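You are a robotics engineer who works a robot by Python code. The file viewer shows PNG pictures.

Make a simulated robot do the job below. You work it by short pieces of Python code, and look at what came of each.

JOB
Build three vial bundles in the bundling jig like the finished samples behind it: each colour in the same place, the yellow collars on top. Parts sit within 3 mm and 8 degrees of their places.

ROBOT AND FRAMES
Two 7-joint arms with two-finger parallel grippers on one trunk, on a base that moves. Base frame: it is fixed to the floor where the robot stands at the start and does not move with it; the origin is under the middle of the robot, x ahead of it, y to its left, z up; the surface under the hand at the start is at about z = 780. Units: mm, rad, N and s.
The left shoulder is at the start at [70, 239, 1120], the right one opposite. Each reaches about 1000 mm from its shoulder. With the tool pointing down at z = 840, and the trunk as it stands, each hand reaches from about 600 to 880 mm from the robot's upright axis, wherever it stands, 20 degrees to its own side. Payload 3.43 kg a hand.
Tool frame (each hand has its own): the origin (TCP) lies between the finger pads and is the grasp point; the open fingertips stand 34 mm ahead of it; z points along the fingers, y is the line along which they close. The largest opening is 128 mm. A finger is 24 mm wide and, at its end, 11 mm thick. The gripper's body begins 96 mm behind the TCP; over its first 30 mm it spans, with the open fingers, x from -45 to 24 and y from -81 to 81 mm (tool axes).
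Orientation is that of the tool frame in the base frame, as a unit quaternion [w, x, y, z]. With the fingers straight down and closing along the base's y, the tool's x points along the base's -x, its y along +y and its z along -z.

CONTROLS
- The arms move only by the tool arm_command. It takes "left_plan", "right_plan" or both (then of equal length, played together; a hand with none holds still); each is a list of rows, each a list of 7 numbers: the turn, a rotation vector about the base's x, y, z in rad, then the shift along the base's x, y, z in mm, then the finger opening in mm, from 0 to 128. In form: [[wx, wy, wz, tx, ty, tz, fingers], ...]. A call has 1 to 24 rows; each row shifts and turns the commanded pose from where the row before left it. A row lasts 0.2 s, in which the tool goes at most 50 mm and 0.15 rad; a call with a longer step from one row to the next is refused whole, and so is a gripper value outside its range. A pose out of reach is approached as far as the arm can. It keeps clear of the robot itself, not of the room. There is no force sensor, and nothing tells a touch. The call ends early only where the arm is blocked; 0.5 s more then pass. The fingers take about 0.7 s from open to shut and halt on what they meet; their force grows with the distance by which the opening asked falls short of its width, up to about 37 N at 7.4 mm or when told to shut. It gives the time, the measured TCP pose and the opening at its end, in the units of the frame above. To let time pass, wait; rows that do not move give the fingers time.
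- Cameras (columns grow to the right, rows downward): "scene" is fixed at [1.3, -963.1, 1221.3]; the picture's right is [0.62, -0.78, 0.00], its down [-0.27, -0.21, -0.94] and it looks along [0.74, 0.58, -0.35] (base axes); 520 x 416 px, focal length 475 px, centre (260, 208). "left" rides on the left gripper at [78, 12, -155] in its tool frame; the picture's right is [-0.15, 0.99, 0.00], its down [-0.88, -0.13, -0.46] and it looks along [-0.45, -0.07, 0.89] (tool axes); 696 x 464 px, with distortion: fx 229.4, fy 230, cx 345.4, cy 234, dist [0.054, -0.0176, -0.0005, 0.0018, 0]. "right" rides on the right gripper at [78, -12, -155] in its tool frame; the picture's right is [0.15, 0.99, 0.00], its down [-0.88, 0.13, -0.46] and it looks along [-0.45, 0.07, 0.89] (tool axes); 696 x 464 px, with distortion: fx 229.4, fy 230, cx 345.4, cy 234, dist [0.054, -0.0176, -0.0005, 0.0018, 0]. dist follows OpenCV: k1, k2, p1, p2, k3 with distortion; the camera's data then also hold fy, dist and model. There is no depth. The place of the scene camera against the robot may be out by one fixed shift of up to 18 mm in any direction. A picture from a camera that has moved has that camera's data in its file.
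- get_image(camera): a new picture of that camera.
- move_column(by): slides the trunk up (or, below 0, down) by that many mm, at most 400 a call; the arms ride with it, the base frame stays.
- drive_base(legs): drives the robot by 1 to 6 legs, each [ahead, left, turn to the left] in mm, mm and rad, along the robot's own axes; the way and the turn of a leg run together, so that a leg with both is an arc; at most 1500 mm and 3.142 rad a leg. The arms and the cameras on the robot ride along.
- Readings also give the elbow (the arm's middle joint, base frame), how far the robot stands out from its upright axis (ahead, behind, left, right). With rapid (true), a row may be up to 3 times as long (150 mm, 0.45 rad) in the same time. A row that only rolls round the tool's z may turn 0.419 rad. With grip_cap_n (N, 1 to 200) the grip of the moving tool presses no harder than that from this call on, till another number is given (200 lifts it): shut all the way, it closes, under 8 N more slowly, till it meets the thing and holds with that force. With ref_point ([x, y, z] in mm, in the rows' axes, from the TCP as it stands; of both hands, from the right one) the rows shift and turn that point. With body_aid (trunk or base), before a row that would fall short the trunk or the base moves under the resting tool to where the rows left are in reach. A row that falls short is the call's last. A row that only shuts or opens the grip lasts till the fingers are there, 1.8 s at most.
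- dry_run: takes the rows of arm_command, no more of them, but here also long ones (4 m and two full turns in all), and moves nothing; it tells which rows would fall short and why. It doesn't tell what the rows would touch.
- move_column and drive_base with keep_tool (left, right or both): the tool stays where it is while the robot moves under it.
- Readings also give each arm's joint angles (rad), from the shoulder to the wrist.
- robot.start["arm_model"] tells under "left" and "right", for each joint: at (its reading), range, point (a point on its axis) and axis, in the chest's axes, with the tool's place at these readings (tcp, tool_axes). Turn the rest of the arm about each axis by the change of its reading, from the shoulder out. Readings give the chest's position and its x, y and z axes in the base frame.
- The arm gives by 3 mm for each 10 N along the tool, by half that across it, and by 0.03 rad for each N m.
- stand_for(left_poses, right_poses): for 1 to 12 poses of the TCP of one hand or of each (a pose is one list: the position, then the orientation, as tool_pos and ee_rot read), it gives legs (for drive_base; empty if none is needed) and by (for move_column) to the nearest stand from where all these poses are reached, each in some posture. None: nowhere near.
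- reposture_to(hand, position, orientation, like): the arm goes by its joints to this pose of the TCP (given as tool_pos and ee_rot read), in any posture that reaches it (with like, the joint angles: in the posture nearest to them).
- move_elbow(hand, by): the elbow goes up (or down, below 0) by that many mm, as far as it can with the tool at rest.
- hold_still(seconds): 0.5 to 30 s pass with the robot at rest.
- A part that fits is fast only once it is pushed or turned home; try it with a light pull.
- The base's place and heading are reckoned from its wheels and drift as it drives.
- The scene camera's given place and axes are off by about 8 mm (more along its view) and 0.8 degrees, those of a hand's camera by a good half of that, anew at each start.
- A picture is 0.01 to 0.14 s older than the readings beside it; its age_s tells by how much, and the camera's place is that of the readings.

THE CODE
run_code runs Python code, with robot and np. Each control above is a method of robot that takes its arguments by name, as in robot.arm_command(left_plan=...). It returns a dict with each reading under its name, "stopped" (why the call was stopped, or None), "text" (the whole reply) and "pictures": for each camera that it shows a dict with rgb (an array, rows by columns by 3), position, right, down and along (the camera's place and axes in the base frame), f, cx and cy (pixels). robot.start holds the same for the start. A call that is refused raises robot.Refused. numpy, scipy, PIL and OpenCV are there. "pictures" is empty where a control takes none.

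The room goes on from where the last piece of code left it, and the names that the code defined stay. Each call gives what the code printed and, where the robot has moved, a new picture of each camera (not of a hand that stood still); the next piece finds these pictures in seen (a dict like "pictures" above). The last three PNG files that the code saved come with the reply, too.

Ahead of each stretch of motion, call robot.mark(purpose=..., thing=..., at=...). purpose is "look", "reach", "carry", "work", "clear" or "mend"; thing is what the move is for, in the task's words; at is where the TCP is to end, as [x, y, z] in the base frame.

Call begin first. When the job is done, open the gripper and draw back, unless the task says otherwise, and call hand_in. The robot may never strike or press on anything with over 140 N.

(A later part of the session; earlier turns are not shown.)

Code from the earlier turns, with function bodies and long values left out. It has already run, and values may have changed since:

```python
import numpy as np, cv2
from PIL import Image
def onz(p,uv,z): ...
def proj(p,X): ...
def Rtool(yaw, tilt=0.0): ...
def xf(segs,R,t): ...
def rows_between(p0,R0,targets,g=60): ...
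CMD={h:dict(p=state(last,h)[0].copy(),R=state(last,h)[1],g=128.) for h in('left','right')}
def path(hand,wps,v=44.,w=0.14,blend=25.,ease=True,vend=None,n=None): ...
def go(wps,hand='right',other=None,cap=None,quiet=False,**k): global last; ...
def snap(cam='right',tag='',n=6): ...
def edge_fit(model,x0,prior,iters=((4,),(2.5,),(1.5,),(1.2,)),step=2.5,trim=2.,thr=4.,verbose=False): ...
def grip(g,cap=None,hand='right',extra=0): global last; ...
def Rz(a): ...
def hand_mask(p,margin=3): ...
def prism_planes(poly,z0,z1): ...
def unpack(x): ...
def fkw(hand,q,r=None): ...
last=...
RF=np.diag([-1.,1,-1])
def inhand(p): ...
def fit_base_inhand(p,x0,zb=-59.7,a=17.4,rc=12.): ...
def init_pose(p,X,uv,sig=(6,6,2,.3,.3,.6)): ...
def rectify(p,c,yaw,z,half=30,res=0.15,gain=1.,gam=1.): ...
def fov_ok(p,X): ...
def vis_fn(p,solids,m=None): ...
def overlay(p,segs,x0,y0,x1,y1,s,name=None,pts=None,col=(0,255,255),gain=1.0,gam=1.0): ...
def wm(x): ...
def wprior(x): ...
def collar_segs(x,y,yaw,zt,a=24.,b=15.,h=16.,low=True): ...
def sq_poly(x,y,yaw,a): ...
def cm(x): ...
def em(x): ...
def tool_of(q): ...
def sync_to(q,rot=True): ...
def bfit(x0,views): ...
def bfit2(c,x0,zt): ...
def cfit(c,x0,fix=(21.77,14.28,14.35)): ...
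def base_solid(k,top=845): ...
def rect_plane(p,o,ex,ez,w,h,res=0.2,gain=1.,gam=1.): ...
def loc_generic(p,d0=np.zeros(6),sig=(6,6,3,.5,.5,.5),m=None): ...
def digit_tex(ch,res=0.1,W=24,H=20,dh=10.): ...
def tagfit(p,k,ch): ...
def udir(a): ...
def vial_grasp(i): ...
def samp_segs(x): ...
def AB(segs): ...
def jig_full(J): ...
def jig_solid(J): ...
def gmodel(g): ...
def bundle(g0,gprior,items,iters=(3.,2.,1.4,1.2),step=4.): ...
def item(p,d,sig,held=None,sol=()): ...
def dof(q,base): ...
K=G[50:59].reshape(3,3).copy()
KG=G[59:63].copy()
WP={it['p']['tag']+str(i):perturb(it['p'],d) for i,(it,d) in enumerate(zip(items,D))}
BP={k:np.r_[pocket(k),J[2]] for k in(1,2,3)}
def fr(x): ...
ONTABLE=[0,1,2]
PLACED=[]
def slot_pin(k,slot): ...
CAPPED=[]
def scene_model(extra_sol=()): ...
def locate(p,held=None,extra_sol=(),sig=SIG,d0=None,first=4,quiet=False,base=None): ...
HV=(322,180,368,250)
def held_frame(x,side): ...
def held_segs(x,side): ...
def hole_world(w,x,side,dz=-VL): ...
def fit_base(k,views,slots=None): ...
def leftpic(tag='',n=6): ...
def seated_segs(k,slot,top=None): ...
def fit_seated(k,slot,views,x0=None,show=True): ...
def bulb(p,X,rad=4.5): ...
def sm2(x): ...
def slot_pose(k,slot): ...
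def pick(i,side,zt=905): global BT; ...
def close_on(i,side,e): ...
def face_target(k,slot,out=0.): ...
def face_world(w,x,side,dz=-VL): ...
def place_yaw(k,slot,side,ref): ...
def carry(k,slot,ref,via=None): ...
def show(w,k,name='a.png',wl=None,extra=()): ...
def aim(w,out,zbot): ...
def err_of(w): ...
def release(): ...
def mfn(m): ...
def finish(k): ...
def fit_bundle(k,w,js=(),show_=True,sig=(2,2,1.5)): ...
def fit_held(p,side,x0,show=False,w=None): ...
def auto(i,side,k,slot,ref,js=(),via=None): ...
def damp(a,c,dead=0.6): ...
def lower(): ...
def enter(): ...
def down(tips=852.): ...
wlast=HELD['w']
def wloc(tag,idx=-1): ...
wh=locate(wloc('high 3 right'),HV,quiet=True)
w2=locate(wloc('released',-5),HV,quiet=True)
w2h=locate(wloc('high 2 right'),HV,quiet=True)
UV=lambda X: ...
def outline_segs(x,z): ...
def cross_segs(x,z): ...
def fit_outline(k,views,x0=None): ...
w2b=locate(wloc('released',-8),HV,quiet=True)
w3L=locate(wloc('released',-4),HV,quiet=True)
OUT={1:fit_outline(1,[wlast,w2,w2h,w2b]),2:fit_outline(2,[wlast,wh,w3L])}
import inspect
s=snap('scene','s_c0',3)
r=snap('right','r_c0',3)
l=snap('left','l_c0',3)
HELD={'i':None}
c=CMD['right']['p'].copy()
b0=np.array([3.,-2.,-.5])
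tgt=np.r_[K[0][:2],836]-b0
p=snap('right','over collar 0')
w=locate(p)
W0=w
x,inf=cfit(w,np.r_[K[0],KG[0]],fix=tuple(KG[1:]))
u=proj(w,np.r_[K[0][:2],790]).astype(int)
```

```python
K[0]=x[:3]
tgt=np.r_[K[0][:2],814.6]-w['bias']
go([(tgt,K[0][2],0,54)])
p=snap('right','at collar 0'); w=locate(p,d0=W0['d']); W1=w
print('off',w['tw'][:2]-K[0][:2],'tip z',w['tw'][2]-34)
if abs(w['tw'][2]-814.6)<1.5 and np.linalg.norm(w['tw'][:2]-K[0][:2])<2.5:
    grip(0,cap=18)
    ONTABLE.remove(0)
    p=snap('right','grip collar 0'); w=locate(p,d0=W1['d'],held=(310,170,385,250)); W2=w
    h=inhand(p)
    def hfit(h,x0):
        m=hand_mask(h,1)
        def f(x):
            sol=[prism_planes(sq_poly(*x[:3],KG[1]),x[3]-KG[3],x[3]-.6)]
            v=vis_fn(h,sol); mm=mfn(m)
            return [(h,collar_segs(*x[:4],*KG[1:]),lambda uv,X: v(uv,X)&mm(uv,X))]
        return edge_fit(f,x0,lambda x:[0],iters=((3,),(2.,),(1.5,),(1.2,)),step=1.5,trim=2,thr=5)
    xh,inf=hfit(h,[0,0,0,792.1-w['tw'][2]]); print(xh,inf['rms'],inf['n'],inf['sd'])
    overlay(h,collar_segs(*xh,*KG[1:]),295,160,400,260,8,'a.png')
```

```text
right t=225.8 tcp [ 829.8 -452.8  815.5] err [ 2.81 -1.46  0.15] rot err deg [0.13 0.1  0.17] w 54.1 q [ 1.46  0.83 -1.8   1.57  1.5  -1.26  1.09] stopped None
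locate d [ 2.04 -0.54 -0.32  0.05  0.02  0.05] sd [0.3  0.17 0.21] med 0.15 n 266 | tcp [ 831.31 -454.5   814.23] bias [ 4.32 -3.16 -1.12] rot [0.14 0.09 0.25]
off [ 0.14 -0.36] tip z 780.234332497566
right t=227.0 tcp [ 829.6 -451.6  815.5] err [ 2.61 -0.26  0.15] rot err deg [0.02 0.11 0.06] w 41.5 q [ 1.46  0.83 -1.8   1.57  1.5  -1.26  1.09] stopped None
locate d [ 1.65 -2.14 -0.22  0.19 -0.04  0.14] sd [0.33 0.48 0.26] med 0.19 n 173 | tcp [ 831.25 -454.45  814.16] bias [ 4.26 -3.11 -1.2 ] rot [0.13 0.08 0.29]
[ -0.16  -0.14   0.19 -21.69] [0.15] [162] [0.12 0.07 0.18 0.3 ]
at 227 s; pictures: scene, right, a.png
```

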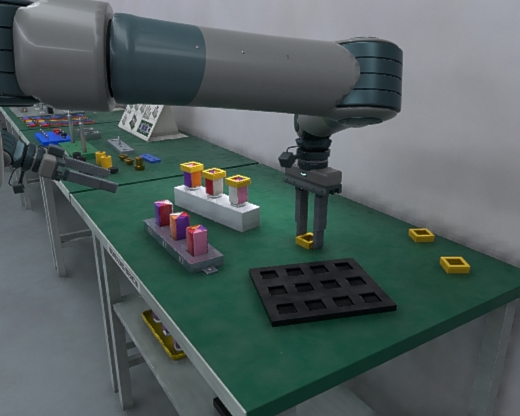

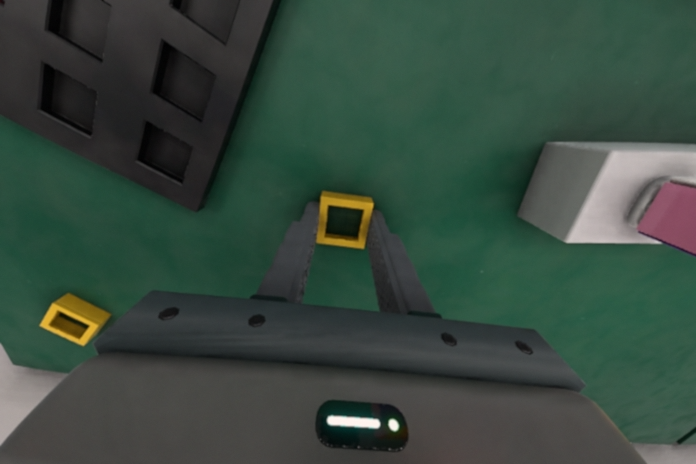

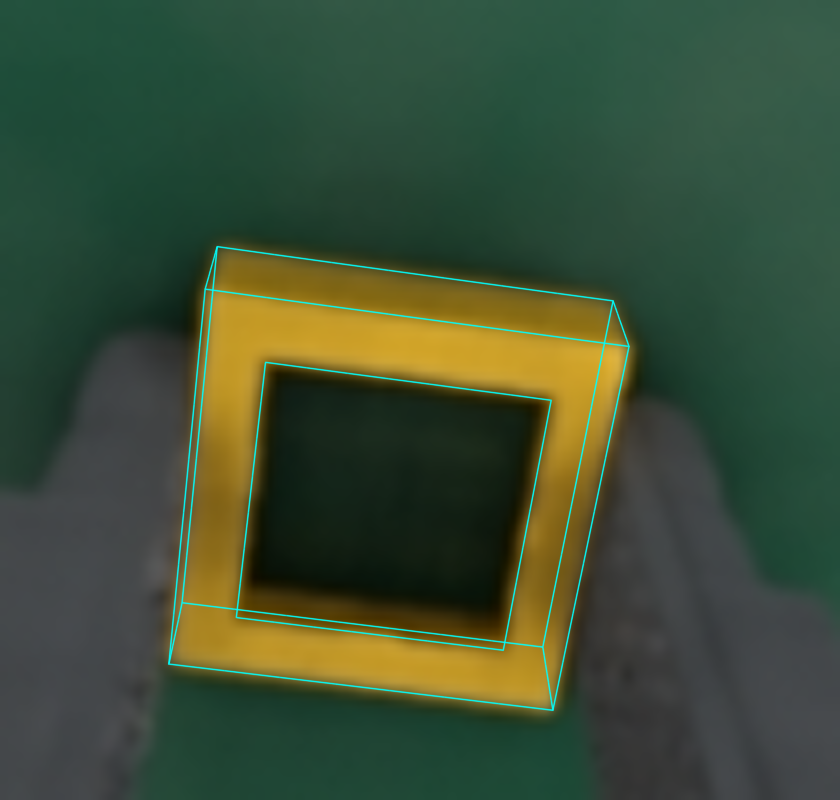

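```python
XH=xh.copy(); XH[3]=-21.9
c=CMD['right']['p'].copy()
b0=np.array([3.,-1.,-.5])
dirn=(K[0][:2]-BP[3][:2]); dirn/=np.linalg.norm(dirn)
tgt=np.r_[BP[3][:2]+52*dirn,900]-b0
robot.mark(purpose='carry',thing='yellow collar',at=[float(BP[3][0]),float(BP[3][1]),874.])
go([(c+[0,0,45],None,0,0),(np.r_[c[:2]-60*dirn,900],None,0,0),(tgt,-20.6,0,0)])
HB=(310,185,382,256)
p=snap('right','before bundle 3'); w=locate(p,held=HB); W3=w
xh,inf=hfit(inhand(p),XH); print('in hand',xh,inf['rms'],inf['n'])
o3=fit_outline(3,[w])
u=proj(w,np.r_[BP[3][:2],848]).astype(int)
overlay(w,outline_segs(o3,o3[5])+cross_segs(o3,o3[5]),u[0]-50,u[1]-50,u[0]+50,u[1]+50,8,'a.png');
```

```text
right t=229.3 tcp [ 661.8 -346.3  900.6] err [ 0.56 -1.32  0.1 ] rot err deg [ 0.07 -0.25  0.32] w 41.5 q [ 1.58  0.85 -1.79  2.21  1.45 -1.4   1.8 ] stopped None
locate d [ 2.   -1.11  0.92 -0.04  0.02 -0.02] sd [0.31 0.28 0.28] med 0.15 n 547 | tcp [ 663.33 -347.93  900.6 ] bias [ 2.09 -2.96  0.1 ] rot [-0.02 -0.14  0.31]
in hand [ -0.34  -0.15   0.14 -21.26] [0.17] [162]
outline 3 [ 619.88 -318.48  -19.41   16.69   16.97  848.64] sd [0.14 0.07 0.3  0.1  0.09 0.7 ] [0.14] [88]
at 229 s; pictures: scene, right, a.png
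```

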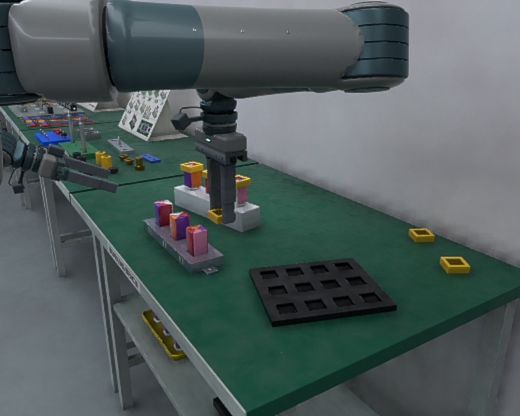

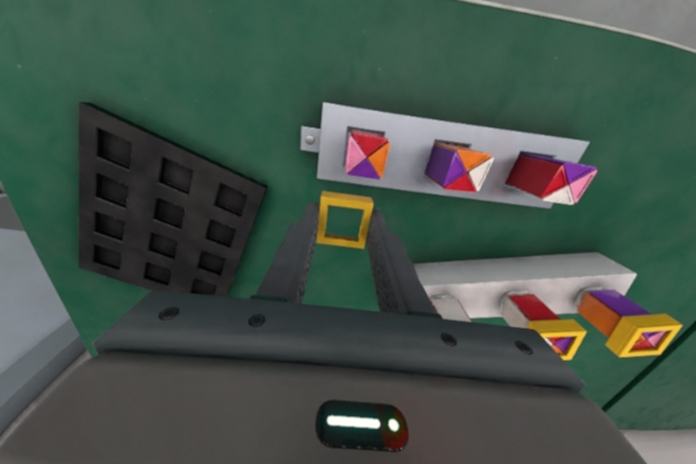

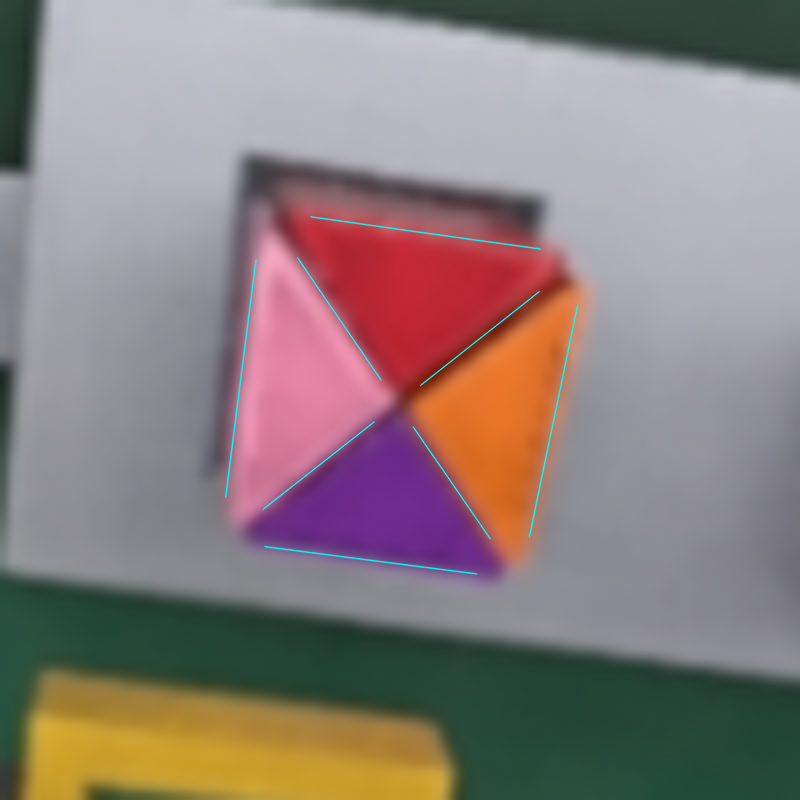

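```python
OUT[3]=o3
for k in (1,2): fit_outline(k,[w],x0=OUT[k])
XH=np.array([-0.25,-0.15,0.15,-21.7])
def collar_world(w,xh=None):
    xh=XH if xh is None else xh
    M=w['Rw']@RF
    return w['tw']+M@np.r_[xh[:2],xh[3]], w['tw']+M@np.r_[xh[:2],xh[3]-KG[3]], np.degrees(np.arctan2(M[1,0],M[0,0]))+xh[2]
b0=np.array([2.5,-2.,-.2])
yw=-19.9
tgt=np.r_[OUT[3][:2]-Rz(yw)[:2,:2]@XH[:2],888.2]-b0
go([(np.r_[tgt[:2]+10*dirn,897],None,0,0),(tgt,yw,0,0)],blend=8)
p=snap('right','hover collar 3'); w=locate(p,held=HB,d0=W3['d']); W4=w
top,bot,cy=collar_world(w); print('collar bottom',bot,'yaw',cy,'off',bot[:2]-OUT[3][:2])
def cshow(w,k,name='a.png'):
    M=w['Rw']@RF
    cs=xf(collar_segs(*XH,*KG[1:]),M,w['tw'])
    o=OUT[k]
    a=overlay(w,cross_segs(o,o[5])+outline_segs(o,o[5]),305,170,390,260,7)
    wl=leftpic(); wl=locate(wl|{'cam':'left'},base=wl,sig=(1,1,1,.1,.1,.1),first=2.5)
    c_=proj(wl,np.r_[o[:2],850]).astype(int); x0,y0=max(c_[0]-45,0),c_[1]-45
    b=overlay(wl,cs+outline_segs(o,o[5]),x0,y0,x0+90,y0+90,7)[::-1,::-1]
    Image.fromarray(np.hstack([a,b])).save(name); return wl
wl=cshow(w,3)
```

```text
outline 1 [ 681.88 -147.25  -22.04   17.49   17.17  848.22] sd [0.32 0.59 0.34 0.09 0.1  0.66] [0.14] [96]
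outline 2 [ 651.26 -233.96  -20.15   16.71   17.25  848.5 ] sd [0.23 0.33 0.3  0.1  0.09 0.68] [0.21] [93]
right t=230.7 tcp [ 620.6 -316.8  888.7] err [ 2.94 -0.37  0.3 ] rot err deg [0.25 0.07 0.09] w 41.5 q [ 1.57  0.78 -1.81  2.32  1.41 -1.39  1.97] stopped None
locate d [-1.22 -1.47  0.36 -0.09 -0.03  0.08] sd [0.36 0.47 0.48] med 0.17 n 313 | tcp [ 620.07 -317.82  887.82] bias [ 2.4  -1.4  -0.58] rot [0.16 0.15 0.14]
collar bottom [ 619.68 -317.78  851.52] yaw -19.612945954717986 off [-0.19  0.7 ]
locate left [ 0.35 -0.64  0.24  0.03 -0.02  0.02] med 0.25 n 455
at 231 s; pictures: scene, right, a.png
```

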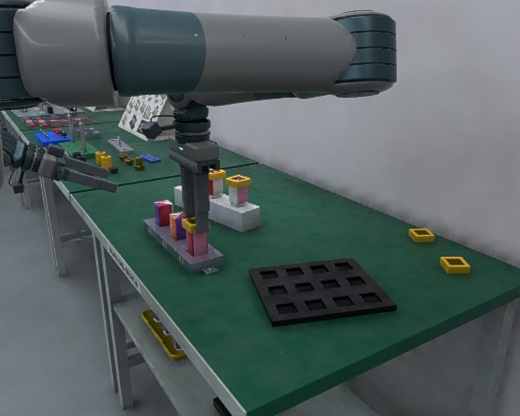

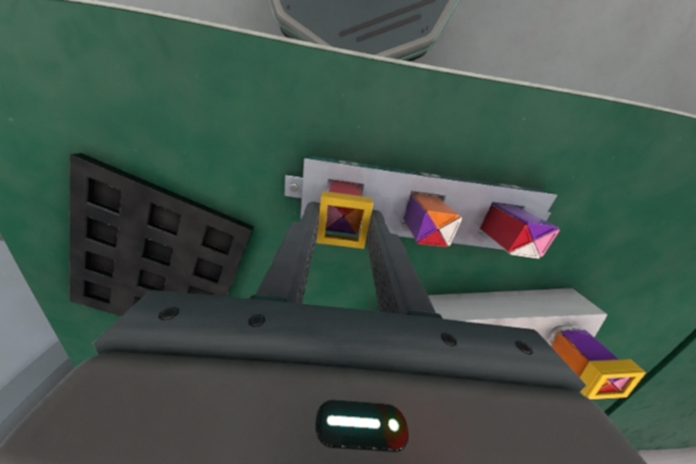

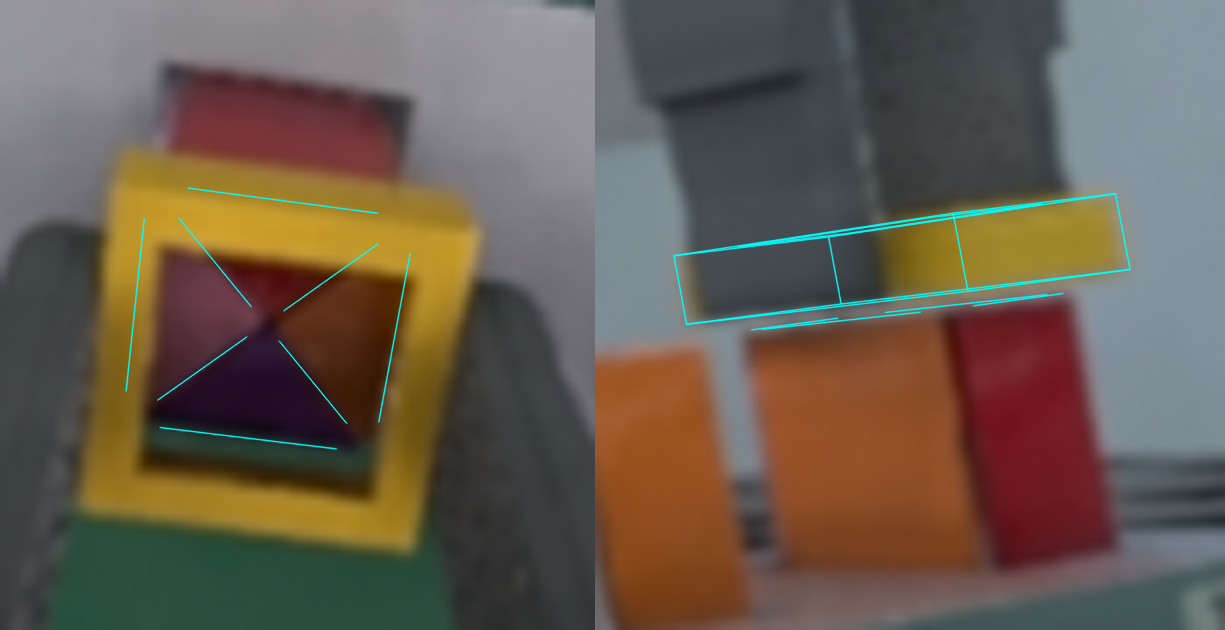

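```python
c=CMD['right']['p'].copy()
robot.mark(purpose='work',thing='yellow collar',at=[float(OUT[3][0]),float(OUT[3][1]),874.])
go([(c+[0.1,-0.4,-1.5],yw,0,0),(c+[0.1,-0.4,-7],yw,0,0)],v=3.5,blend=1)
p=snap('right','enter collar 3'); w=locate(p,held=HB,d0=W4['d']); W5=w
xh,inf=hfit(inhand(p),XH); print('in hand',xh,inf['rms'],inf['n'])
top,bot,cy=collar_world(w); print('collar bottom',bot,'yaw',cy,'off',bot[:2]-OUT[3][:2])
wl=cshow(w,3)
```

```text
right t=231.6 tcp [ 619.1 -317.4  881.1] err [ 1.34 -0.57 -0.3 ] rot err deg [0.36 0.05 0.09] w 41.5 q [ 1.56  0.79 -1.82  2.32  1.39 -1.38  1.97] stopped None
locate d [ 1.53 -0.91  0.01  0.05 -0.01  0.05] sd [0.31 0.47 0.45] med 0.19 n 304 | tcp [ 619.53 -318.99  881.14] bias [ 1.77 -2.16 -0.26] rot [0.3  0.15 0.14]
in hand [ -0.07  -0.02   0.13 -21.84] [0.15] [162]
collar bottom [ 619.16 -318.85  844.84] yaw -19.613244423592715 off [-0.72 -0.37]
locate left [ 0.24 -0.7   0.23  0.03  0.    0.01] med 0.23 n 444
at 232 s; pictures: scene, right, a.png
```

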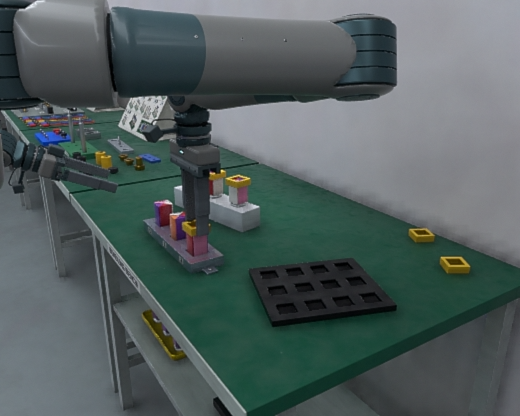

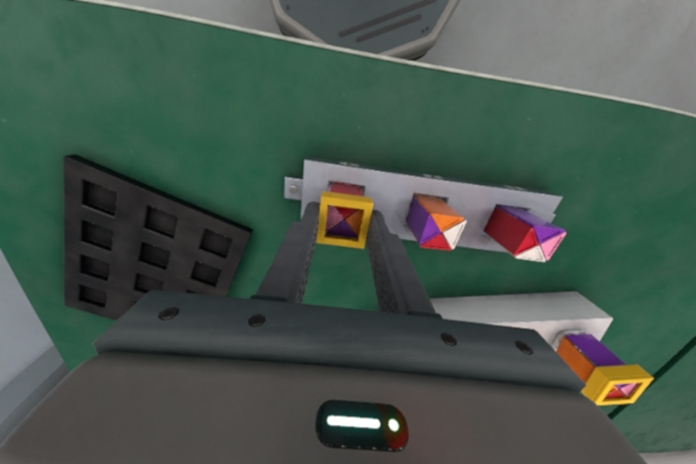

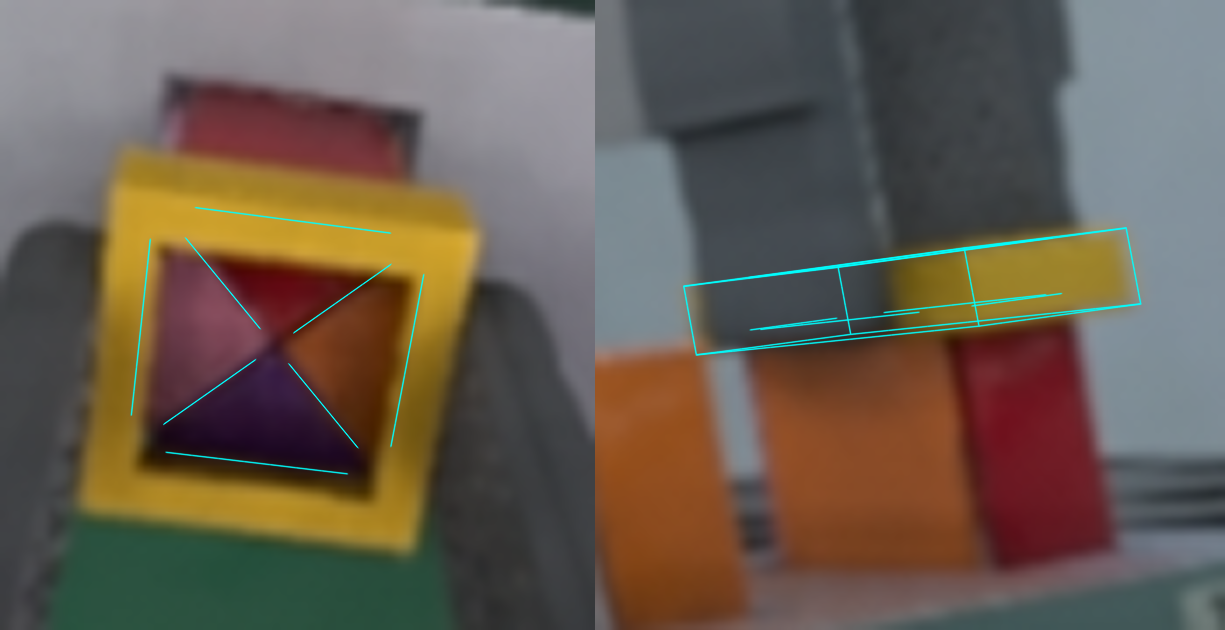

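```python
c=CMD['right']['p'].copy()
go([(c+[0.3,0.1,-9.8],yw,0,0)],v=4)
p=snap('right','seat collar 3'); w=locate(p,held=HB,d0=W5['d']); W6=w
xh,inf=hfit(inhand(p),XH); print('in hand',xh,inf['rms'],inf['n'])
top,bot,cy=collar_world(w); print('collar top',top,'yaw',cy,'off',bot[:2]-OUT[3][:2])
wl=cshow(w,3)
```

```text
right t=232.5 tcp [ 618.8 -317.4  873.1] err [ 0.74 -0.67  1.5 ] rot err deg [0.25 0.07 0.09] w 41.5 q [ 1.54  0.78 -1.83  2.31  1.37 -1.38  1.97] stopped None
locate d [ 1.23 -1.74 -0.31 -0.03  0.01  0.06] sd [0.29 0.44 0.43] med 0.19 n 299 | tcp [ 620.3  -319.29  872.65] bias [ 2.24 -2.56  1.05] rot [0.32 0.19 0.11]
in hand [ -0.26  -0.07   0.04 -21.36] [0.17] [162]
collar top [ 619.94 -319.22  850.95] yaw -19.642575192201047 off [ 0.02 -0.66]
locate left [ 0.21 -0.78  0.3   0.03 -0.01  0.01] med 0.24 n 454
at 232 s; pictures: scene, right, a.png
```

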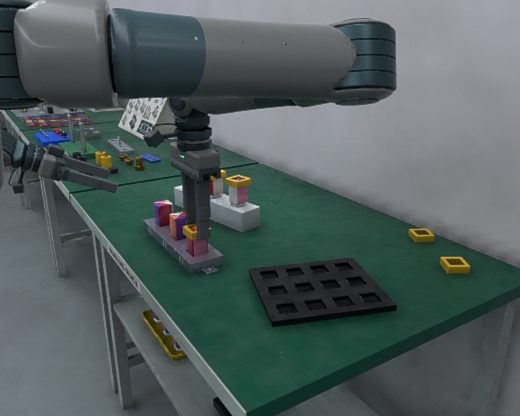

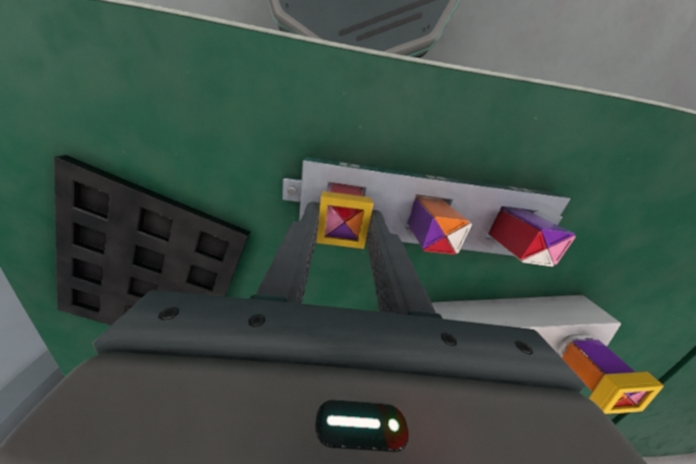

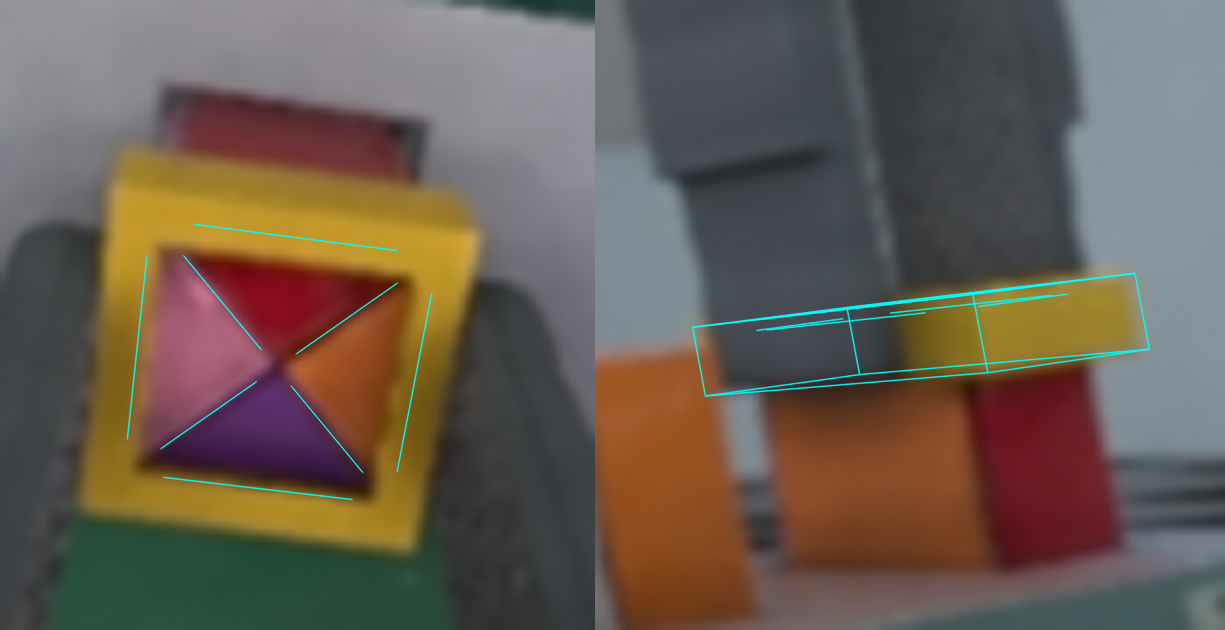

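```python
c=CMD['right']['p'].copy()
robot.mark(purpose='clear',thing='yellow collar',at=[float(c[0]),float(c[1]),905.])
go([(c+[0,0,1.2],yw,0,56)],n=3,quiet=True)
print(last['text'][:300])
CAPPED.append(3)
b0=np.array([4.5,-4.,-1.])
tgt=np.r_[K[2][:2],836]-b0
wps=[(c+[0,0,36],yw,0,60),(np.r_[tgt[:2]+[-25,36],885],K[2][2],0,62),(tgt,K[2][2],0,62)]
rows,_=path('right',wps+[(tgt-[0,0,22],K[2][2],0,62)]); print(len(rows)); print(robot.dry_run(right_plan=rows)['text'])
p=snap('right','released collar 3'); w=locate(p,d0=W6['d'],held=HB)
x3,inf=cfit(w,np.r_[OUT[3][:3],851.5],fix=tuple(KG[1:])); print(x3,inf['rms'],inf['n'],inf['sd'])
overlay(w,collar_segs(*x3,*KG[1:]),295,160,400,260,8,'a.png');
```

```text
time: 233.6
left_tool_pos: [681.8, 96.7, 868.6]
left_ee_rot: [0.528, 0.2, 0.815, -0.131]
left_gripper_width: 128.2
left_joint angles: [0.091, 0.976, -0.56, 2.33, -2.85, 0.642, -2.527]
left_elbow: [245.7, 431.2, 946.0]
right_tool_pos: [619.7, -317.4, 871.1]
right_ee_rot: [-0.001, 0.172, 0.985, 0.002]
16
every row is in reach
locate d [ 0.9  -0.27 -0.79  0.05  0.08 -0.02] sd [0.28 0.44 0.42] med 0.19 n 292 | tcp [ 620.09 -318.52  871.6 ] bias [ 2.02 -1.79 -1.2 ] rot [0.2  0.19 0.12]
[ 620.33 -318.79  -20.06  851.07] [0.24] [170] [0.13 0.06 0.16 0.3 ]
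at 234 s; pictures: scene, right, a.png
```

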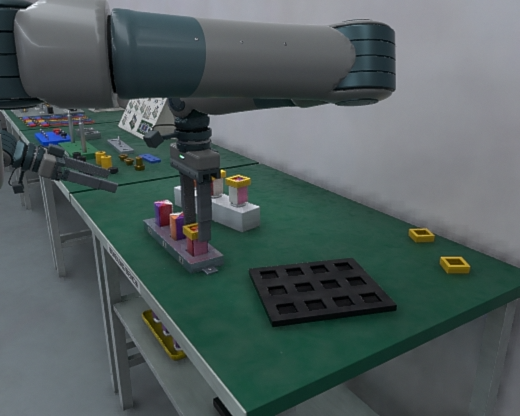

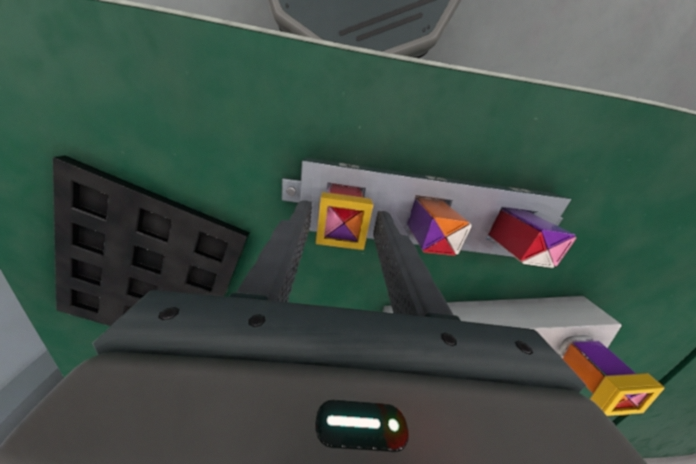

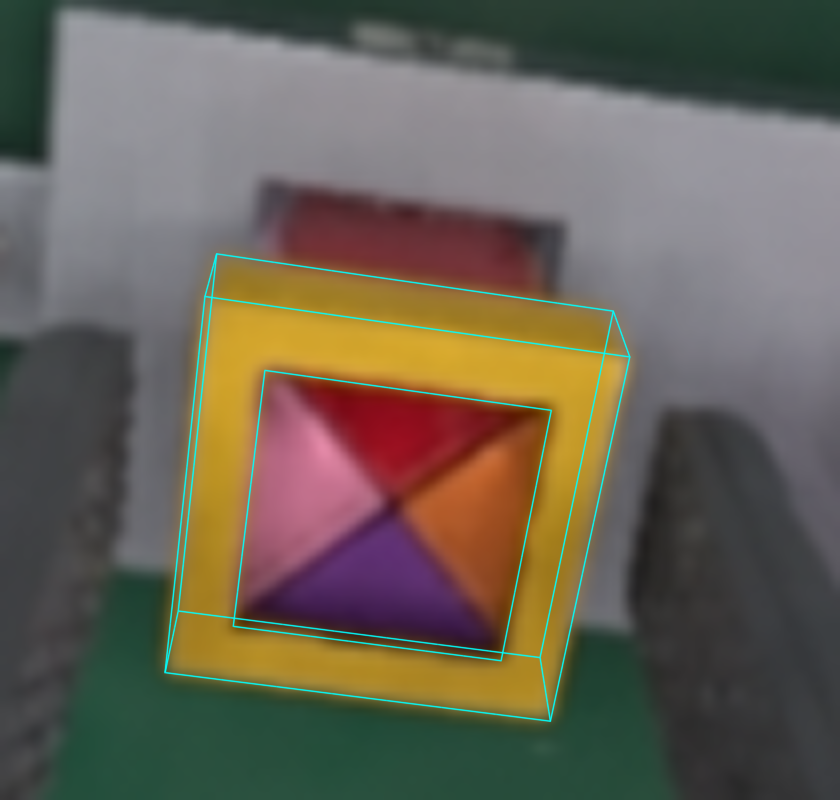

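```python
KD={3:x3}
robot.mark(purpose='reach',thing='yellow collar',at=[float(K[2][0]),float(K[2][1]),814.])
go(wps)
p=snap('right','over collar 2'); w=locate(p); W0=w
x,inf=cfit(w,np.r_[K[2],KG[0]],fix=tuple(KG[1:])); print(x,inf['rms'],inf['n'],inf['sd'])
u=proj(w,np.r_[K[2][:2],790]).astype(int)
overlay(w,collar_segs(*x,*KG[1:]),u[0]-70,u[1]-60,u[0]+70,u[1]+60,6,'a.png');
print(last['text'])
```

```text
right t=238.0 tcp [ 909.6 -740.4  835.7] err [ 3.16  0.04 -1.3 ] rot err deg [0.  0.  0.3] w 61.3 q [ 1.43  0.84 -1.74  0.66  1.73 -1.33  0.77] stopped None
Traceback (most recent call last):
  File "code91", line 4, in <module>
    p=snap('right','over collar 2'); w=locate(p); W0=w
                                       ~~~~~~^^^
  File "code51", line 24, in locate
    c=cal(p) if base is None else base; m=hand_mask(p)
                                          ~~~~~~~~~^^^
  File "code18", line 24, in hand_mask
    cv2.fillConvexPoly(m,cv2.convexHull(np.round(proj(q,c)).astype(np.int32)),0)
                                                 ~~~~^^^^^
  File "code3", line 22, in proj
    K,D=KD(p); X1=np.array(X,float).reshape(-1,3)
        ~~^^^
TypeError: 'dict' object is not callable
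at 238 s; pictures: scene, right
```

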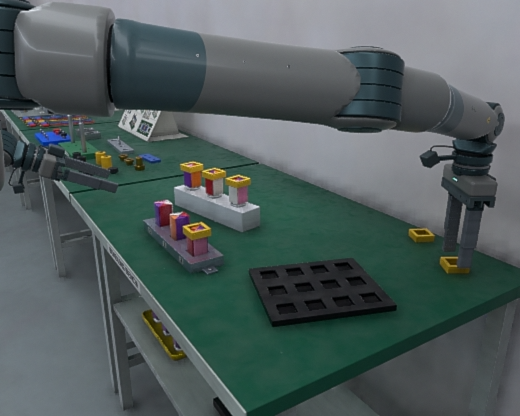

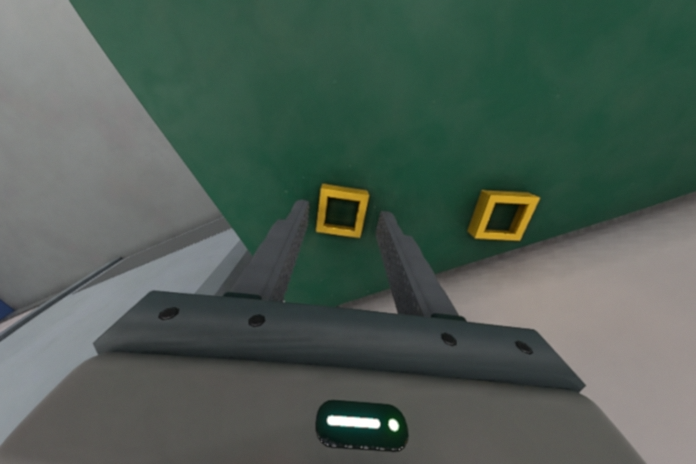

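```python
KDONE=KD
def KD(p):
    K=np.array([[p['f'],0,p['cx']],[0,p.get('fy',p['f']),p['cy']],[0,0,1.]])
    D=np.array(p.get('dist',np.zeros(5)),float)
    return K,D
p=snap('right','over collar 2'); w=locate(p,d0=[1.5,-4,0,0,0,0],first=5); W0=w
x,inf=cfit(w,np.r_[K[2],KG[0]],fix=tuple(KG[1:])); print(x,inf['rms'],inf['n'],inf['sd'])
x1,inf=cfit(w,np.r_[K[1],KG[0]],fix=tuple(KG[1:])); print(x1,inf['rms'],inf['n'],inf['sd'])
overlay(w,collar_segs(*x,*KG[1:])+collar_segs(*x1,*KG[1:]),280,150,560,330,4,'a.png');
print(last['text'])
```

```text
locate d [ 4.95 -3.7  -1.54 -0.05 -0.05 -0.12] sd [0.43 0.52 0.38] med 0.10 n 193 | tcp [ 912.87 -743.39  833.84] bias [ 6.43 -2.95 -3.16] rot [-0.21  0.02  0.34]
[ 910.81 -744.4   -51.93  792.47] [0.1] [169] [0.09 0.09 0.16 0.32]
[1016.84 -638.4   -46.47  791.84] [0.11] [186] [0.23 0.09 0.16 0.3 ]
time: 238.0
left_tool_pos: [682.1, 95.5, 868.1]
left_ee_rot: [0.528, 0.201, 0.815, -0.131]
left_gripper_width: 128.2
left_joint angles: [0.091, 0.976, -0.559, 2.334, -2.85, 0.644, -2.525]
left_elbow: [248.2, 429.9, 944.2]
right_tool_pos: [909.6, -740.4, 835.7]
right_ee_rot: [0.0, 0.433, 0.902, 0.0]
right_gripper_width: 61.3
right_joint angles: [1.433, 0.841, -1.74, 0.658, 1.731, -1.33, 0.773]
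right_elbow: [582.5, -670.5, 1148.0]
right joints allow a turn about the tool's z of: [2.269, -3.665]
trunk travel left (down, up): [-680.0, 260.0]
robot x, y, heading: [167.0, -159.0, 0.073]
stands out: [762.0, 299.0, 669.0, 690.0]
chest position: [171.8, -161.7, 1195.9]
chest axes: [[0.9972, 0.0741, -0.0033], [-0.0741, 0.9973, 0.0005], [0.0033, -0.0002, 1.0]]
at 238 s; pictures: a.png
```

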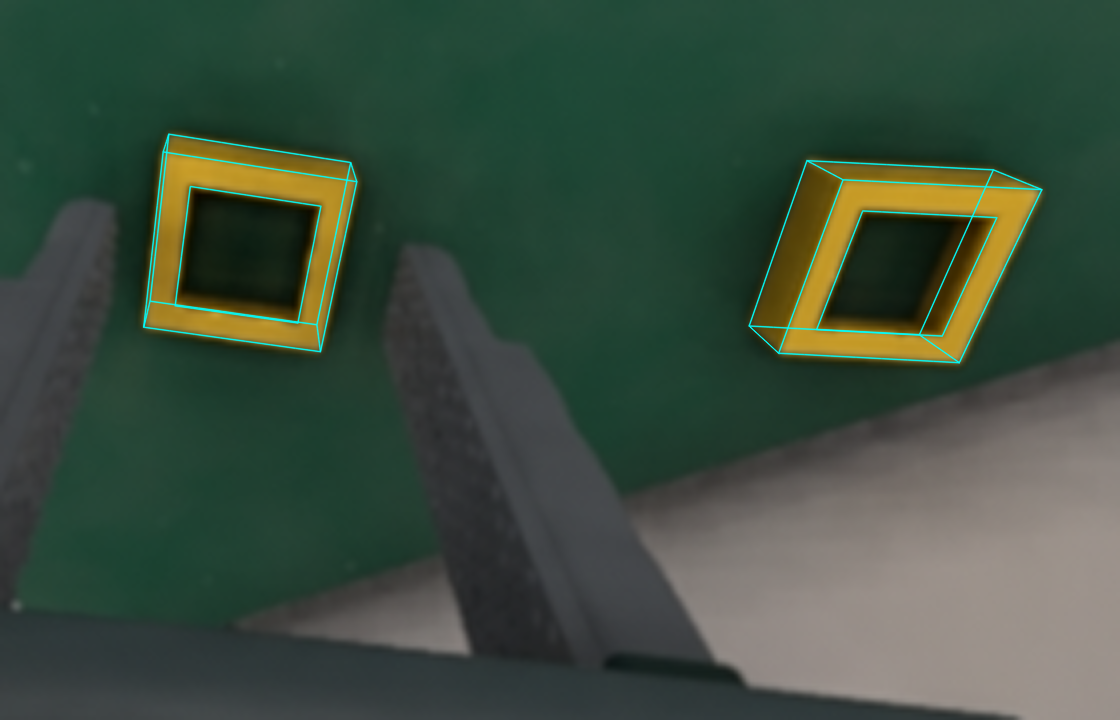

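```python
K[2]=x[:3]
tgt=np.r_[K[2][:2],815.0]-w['bias']
tgt=damp(tgt,CMD['right']['p'],0.4)
go([(tgt,K[2][2]-0.3,0,54)])
p=snap('right','at collar 2'); w=locate(p,d0=W0['d']); W1=w
print('off',w['tw'][:2]-K[2][:2],'tip z',w['tw'][2]-34)
if abs(w['tw'][2]-814.8)<1.8 and np.linalg.norm(w['tw'][:2]-K[2][:2])<2.5:
    grip(0,cap=18)
    ONTABLE.remove(2)
    p=snap('right','grip collar 2'); W2=p
    h=inhand(p)
    xh,inf=hfit(h,[0,0,0,792.1-w['tw'][2]]); print(xh,inf['rms'],inf['n'],inf['sd'])
    overlay(h,collar_segs(*xh,*KG[1:]),295,160,400,260,8,'a.png')
```

```text
right t=238.8 tcp [ 907.1 -741.   816.3] err [ 2.37  0.27 -1.86] rot err deg [0.1  0.21 0.38] w 54.4 q [ 1.4   0.83 -1.73  0.64  1.73 -1.31  0.77] stopped None
locate d [ 4.65 -2.61 -0.6  -0.04 -0.05 -0.1 ] sd [0.38 0.47 0.36] med 0.13 n 195 | tcp [ 910.86 -743.21  816.27] bias [ 6.13 -1.93 -1.88] rot [-0.03  0.06  0.35]
off [0.05 1.19] tip z 782.272610754994
right t=239.9 tcp [ 906.  -741.1  818.3] err [1.27 0.17 0.14] rot err deg [ 0.36 -0.05  0.38] w 41.3 q [ 1.4   0.84 -1.72  0.65  1.74 -1.31  0.77] stopped None
[  1.48  -0.17   0.1  -23.46] [0.15] [162] [0.12 0.06 0.18 0.31]
at 240 s; pictures: scene, right, a.png
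```

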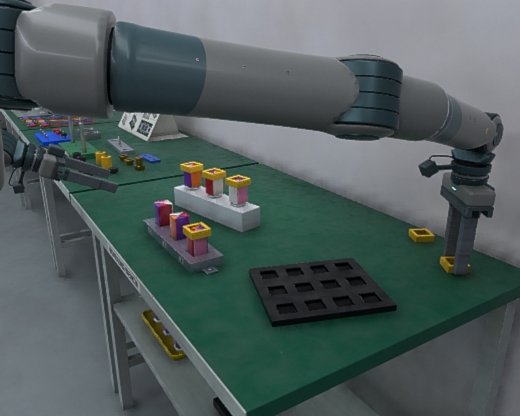

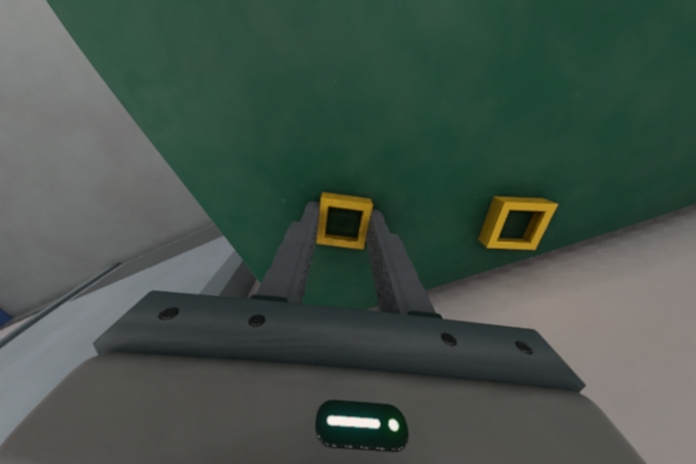

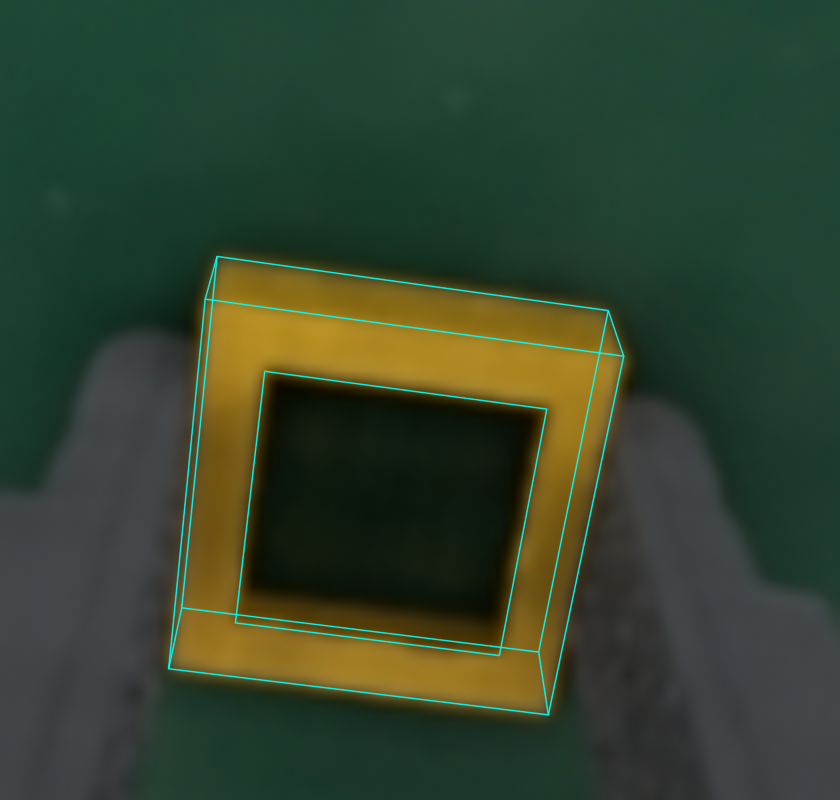

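```python
XH=np.array([1.55,-0.15,0.1,-23.8])
c=CMD['right']['p'].copy()
b0=np.array([2.3,-1.8,0.])
yw=-20.4
tgt=np.r_[OUT[2][:2]-Rz(yw)[:2,:2]@XH[:2],848.5+3.2+KG[3]-XH[3]]-b0
dirn=(c[:2]-tgt[:2]); dirn/=np.linalg.norm(dirn)
robot.mark(purpose='carry',thing='yellow collar',at=[float(OUT[2][0]),float(OUT[2][1]),876.])
go([(np.r_[c[:2]-8*dirn,c[2]+40],None,0,0),(np.r_[c[:2]-150*dirn,915],None,0,0),(np.r_[tgt[:2]+3*dirn,915],yw,0,0),(tgt,yw,0,0)])
p=snap('right','hover collar 2'); w=locate(p,held=HB); W4=w
xh,inf=hfit(inhand(p),XH); print('in hand',xh,inf['rms'],inf['n'])
top,bot,cy=collar_world(w); print('collar bottom',bot,'yaw',cy,'off',bot[:2]-OUT[2][:2])
wl=cshow(w,2)
```

```text
right t=244.8 tcp [ 648.3 -231.6  889.4] err [ 0.58  0.04 -0.7 ] rot err deg [0.13 0.09 0.36] w 41.3 q [ 1.58  0.56 -1.8   2.16  1.45 -1.38  2.04] stopped None
locate d [-0.62 -0.63 -1.29  0.08 -0.1   0.01] sd [0.43 0.65 0.3 ] med 0.15 n 175 | tcp [ 648.24 -231.83  889.21] bias [ 0.52 -0.19 -0.89] rot [0.2  0.03 0.45]
in hand [  1.79  -0.02  -0.11 -23.84] [0.16] [157]
collar bottom [ 649.62 -232.37  850.81] yaw -19.85131188810223 off [-1.8   1.75]
locate left [ 0.27 -0.56  0.12  0.01 -0.02  0.02] med 0.23 n 459
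at 245 s; pictures: scene, right, a.png
```

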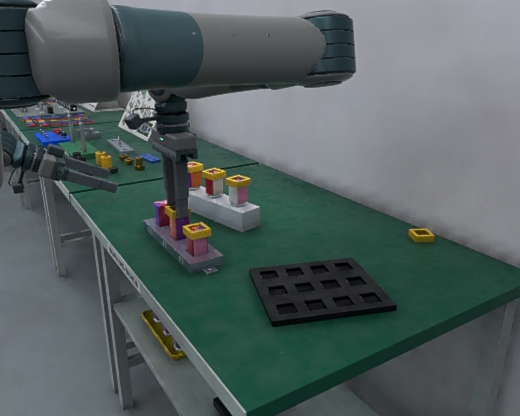

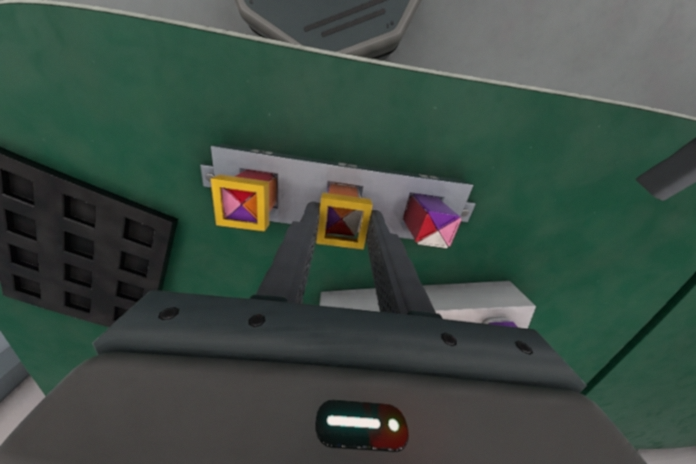

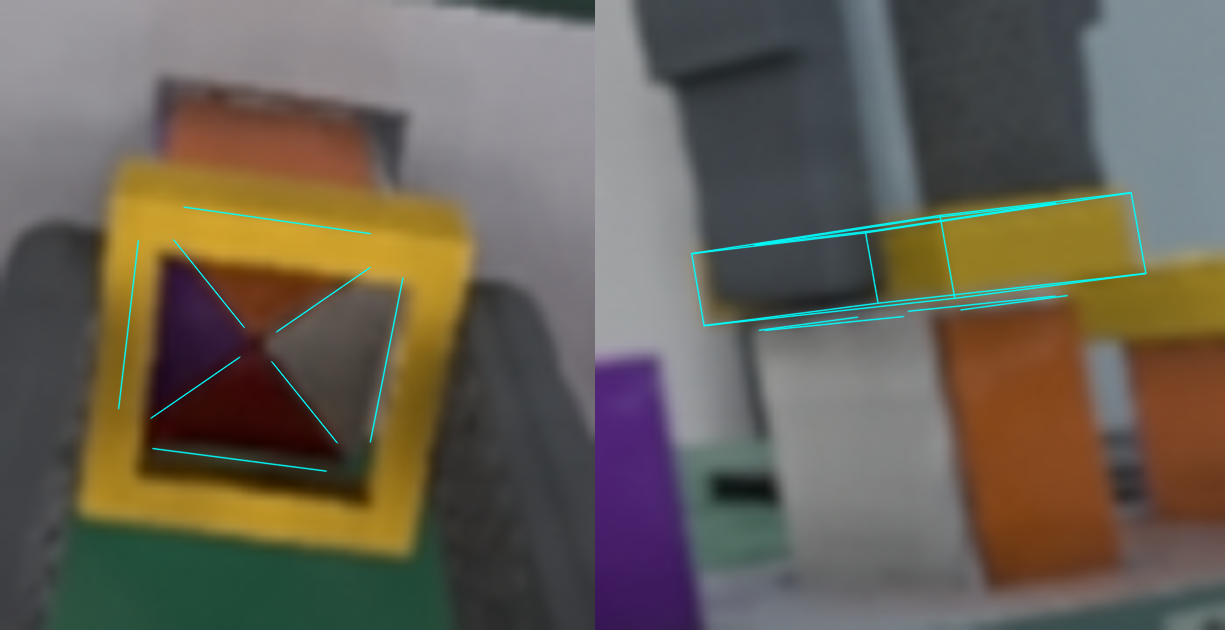

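```python
XH=np.array([1.65,-0.1,0.0,-23.8])
top,bot,cy=collar_world(w)
c=CMD['right']['p'].copy()
d=(OUT[2][:2]-bot[:2])*0.75
yw=-20.7
go([(c+np.r_[d,-0.2],yw,0,0)],v=3)
p=snap('right','hover collar 2b'); w=locate(p,held=HB,d0=W4['d']); W4=w
top,bot,cy=collar_world(w); print('collar bottom',bot,'yaw',cy,'off',bot[:2]-OUT[2][:2])
wl=cshow(w,2)
```

```text
right t=245.3 tcp [ 650.2 -233.4  889.6] err [ 1.22 -0.44 -0.3 ] rot err deg [0.13 0.09 0.19] w 41.3 q [ 1.58  0.56 -1.8   2.15  1.45 -1.38  2.04] stopped None
locate d [-0.74 -0.06 -0.1   0.02 -0.05  0.2 ] sd [0.43 0.64 0.29] med 0.13 n 183 | tcp [ 649.55 -233.06  889.66] bias [ 0.57 -0.1  -0.24] rot [ 0.16 -0.    0.5 ]
collar bottom [ 651.06 -233.61  851.25] yaw -20.200189920025537 off [-0.35  0.51]
locate left [ 0.2  -0.52  0.17  0.02 -0.01  0.02] med 0.24 n 454
at 245 s; pictures: scene, a.png
```

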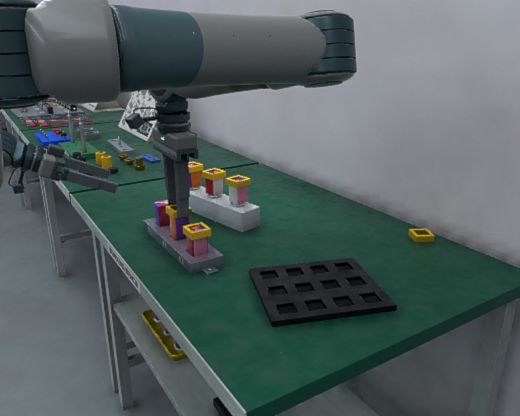

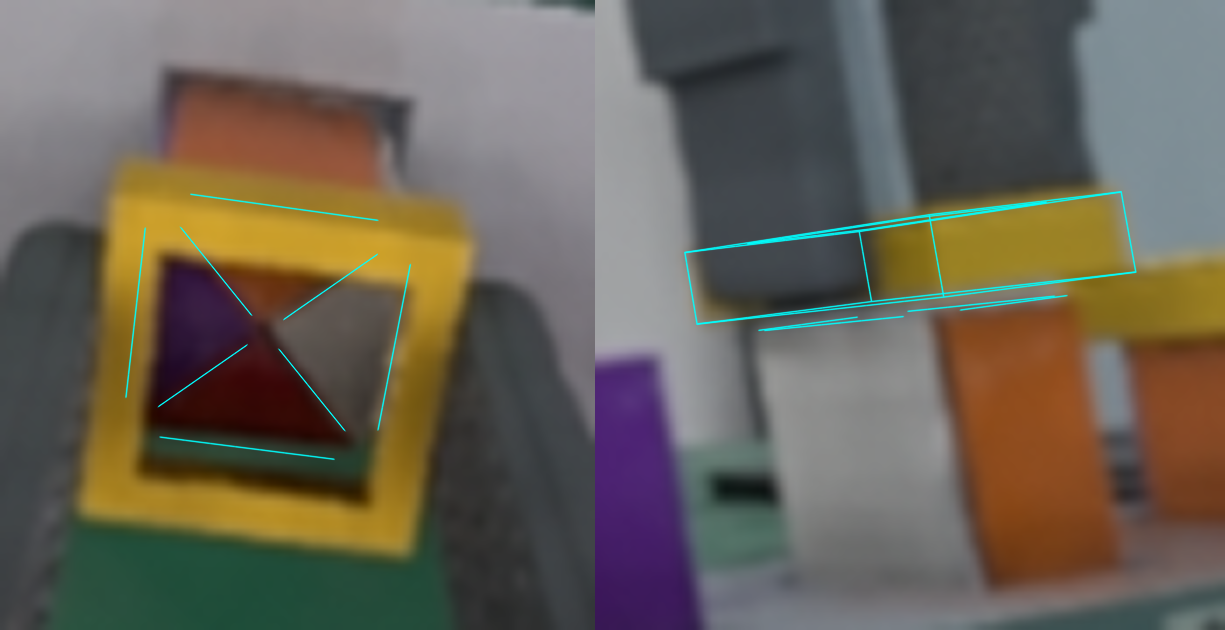

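```python
c=CMD['right']['p'].copy()
robot.mark(purpose='work',thing='yellow collar',at=[float(OUT[2][0]),float(OUT[2][1]),875.])
go([(c+[0.3,-0.2,-1.5],yw,0,0),(c+[0.3,-0.2,-6.8],yw,0,0)],v=3.5,blend=1)
p=snap('right','enter collar 2'); w=locate(p,held=HB,d0=W4['d']); W5=w
xh,inf=hfit(inhand(p),XH); print('in hand',xh,inf['rms'],inf['n'])
top,bot,cy=collar_world(w); print('collar bottom',bot,'yaw',cy,'off',bot[:2]-OUT[2][:2])
if bot[2]<845.6 and abs(xh[3]-XH[3])<0.8 and max(inf['rms'])<0.25:
    c=CMD['right']['p'].copy()
    go([(c+np.r_[(OUT[2][:2]-bot[:2])*0.4,-(top[2]-851.2)-1.8],yw,0,0)],v=4)
    p=snap('right','seat collar 2'); w=locate(p,held=HB,d0=W5['d']); W6=w
    xh,inf=hfit(inhand(p),XH); print('in hand',xh,inf['rms'],inf['n'])
    top,bot,cy=collar_world(w); print('collar top',top,'yaw',cy,'off',bot[:2]-OUT[2][:2])
wl=cshow(w,2)
```

```text
right t=246.0 tcp [ 651.6 -233.1  882.9] err [ 2.32  0.06 -0.2 ] rot err deg [0.13 0.09 0.19] w 41.3 q [ 1.57  0.56 -1.8   2.15  1.44 -1.37  2.04] stopped None
locate d [ 1.04 -0.99 -0.1   0.04 -0.08  0.02] sd [0.41 0.63 0.28] med 0.12 n 174 | tcp [ 650.95 -234.15  882.28] bias [ 1.67 -0.99 -0.82] rot [ 0.08 -0.    0.25]
in hand [  1.77   0.02  -0.11 -23.79] [0.15] [162]
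collar bottom [ 652.46 -234.76  843.88] yaw -20.451041522576634 off [ 1.05 -0.64]
right t=247.1 tcp [ 652.8 -232.5  873.8] err [ 3.94  0.41 -0.22] rot err deg [0.02 0.11 0.19] w 41.3 q [ 1.55  0.55 -1.81  2.14  1.42 -1.37  2.03] stopped None
locate d [ 0.81 -0.76 -1.41  0.03 -0.06  0.03] sd [0.4  0.62 0.26] med 0.13 n 168 | tcp [ 651.77 -233.16  874.4 ] bias [ 2.92 -0.25  0.38] rot [0.07 0.05 0.26]
in hand [  1.71  -0.08  -0.01 -23.67] [0.17] [162]
collar top [ 653.26 -233.8   850.6 ] yaw -20.44198105763496 off [1.83 0.34]
locate left [ 0.3  -0.5   0.21  0.02 -0.02  0.02] med 0.23 n 451
at 247 s; pictures: scene, right, a.png
```

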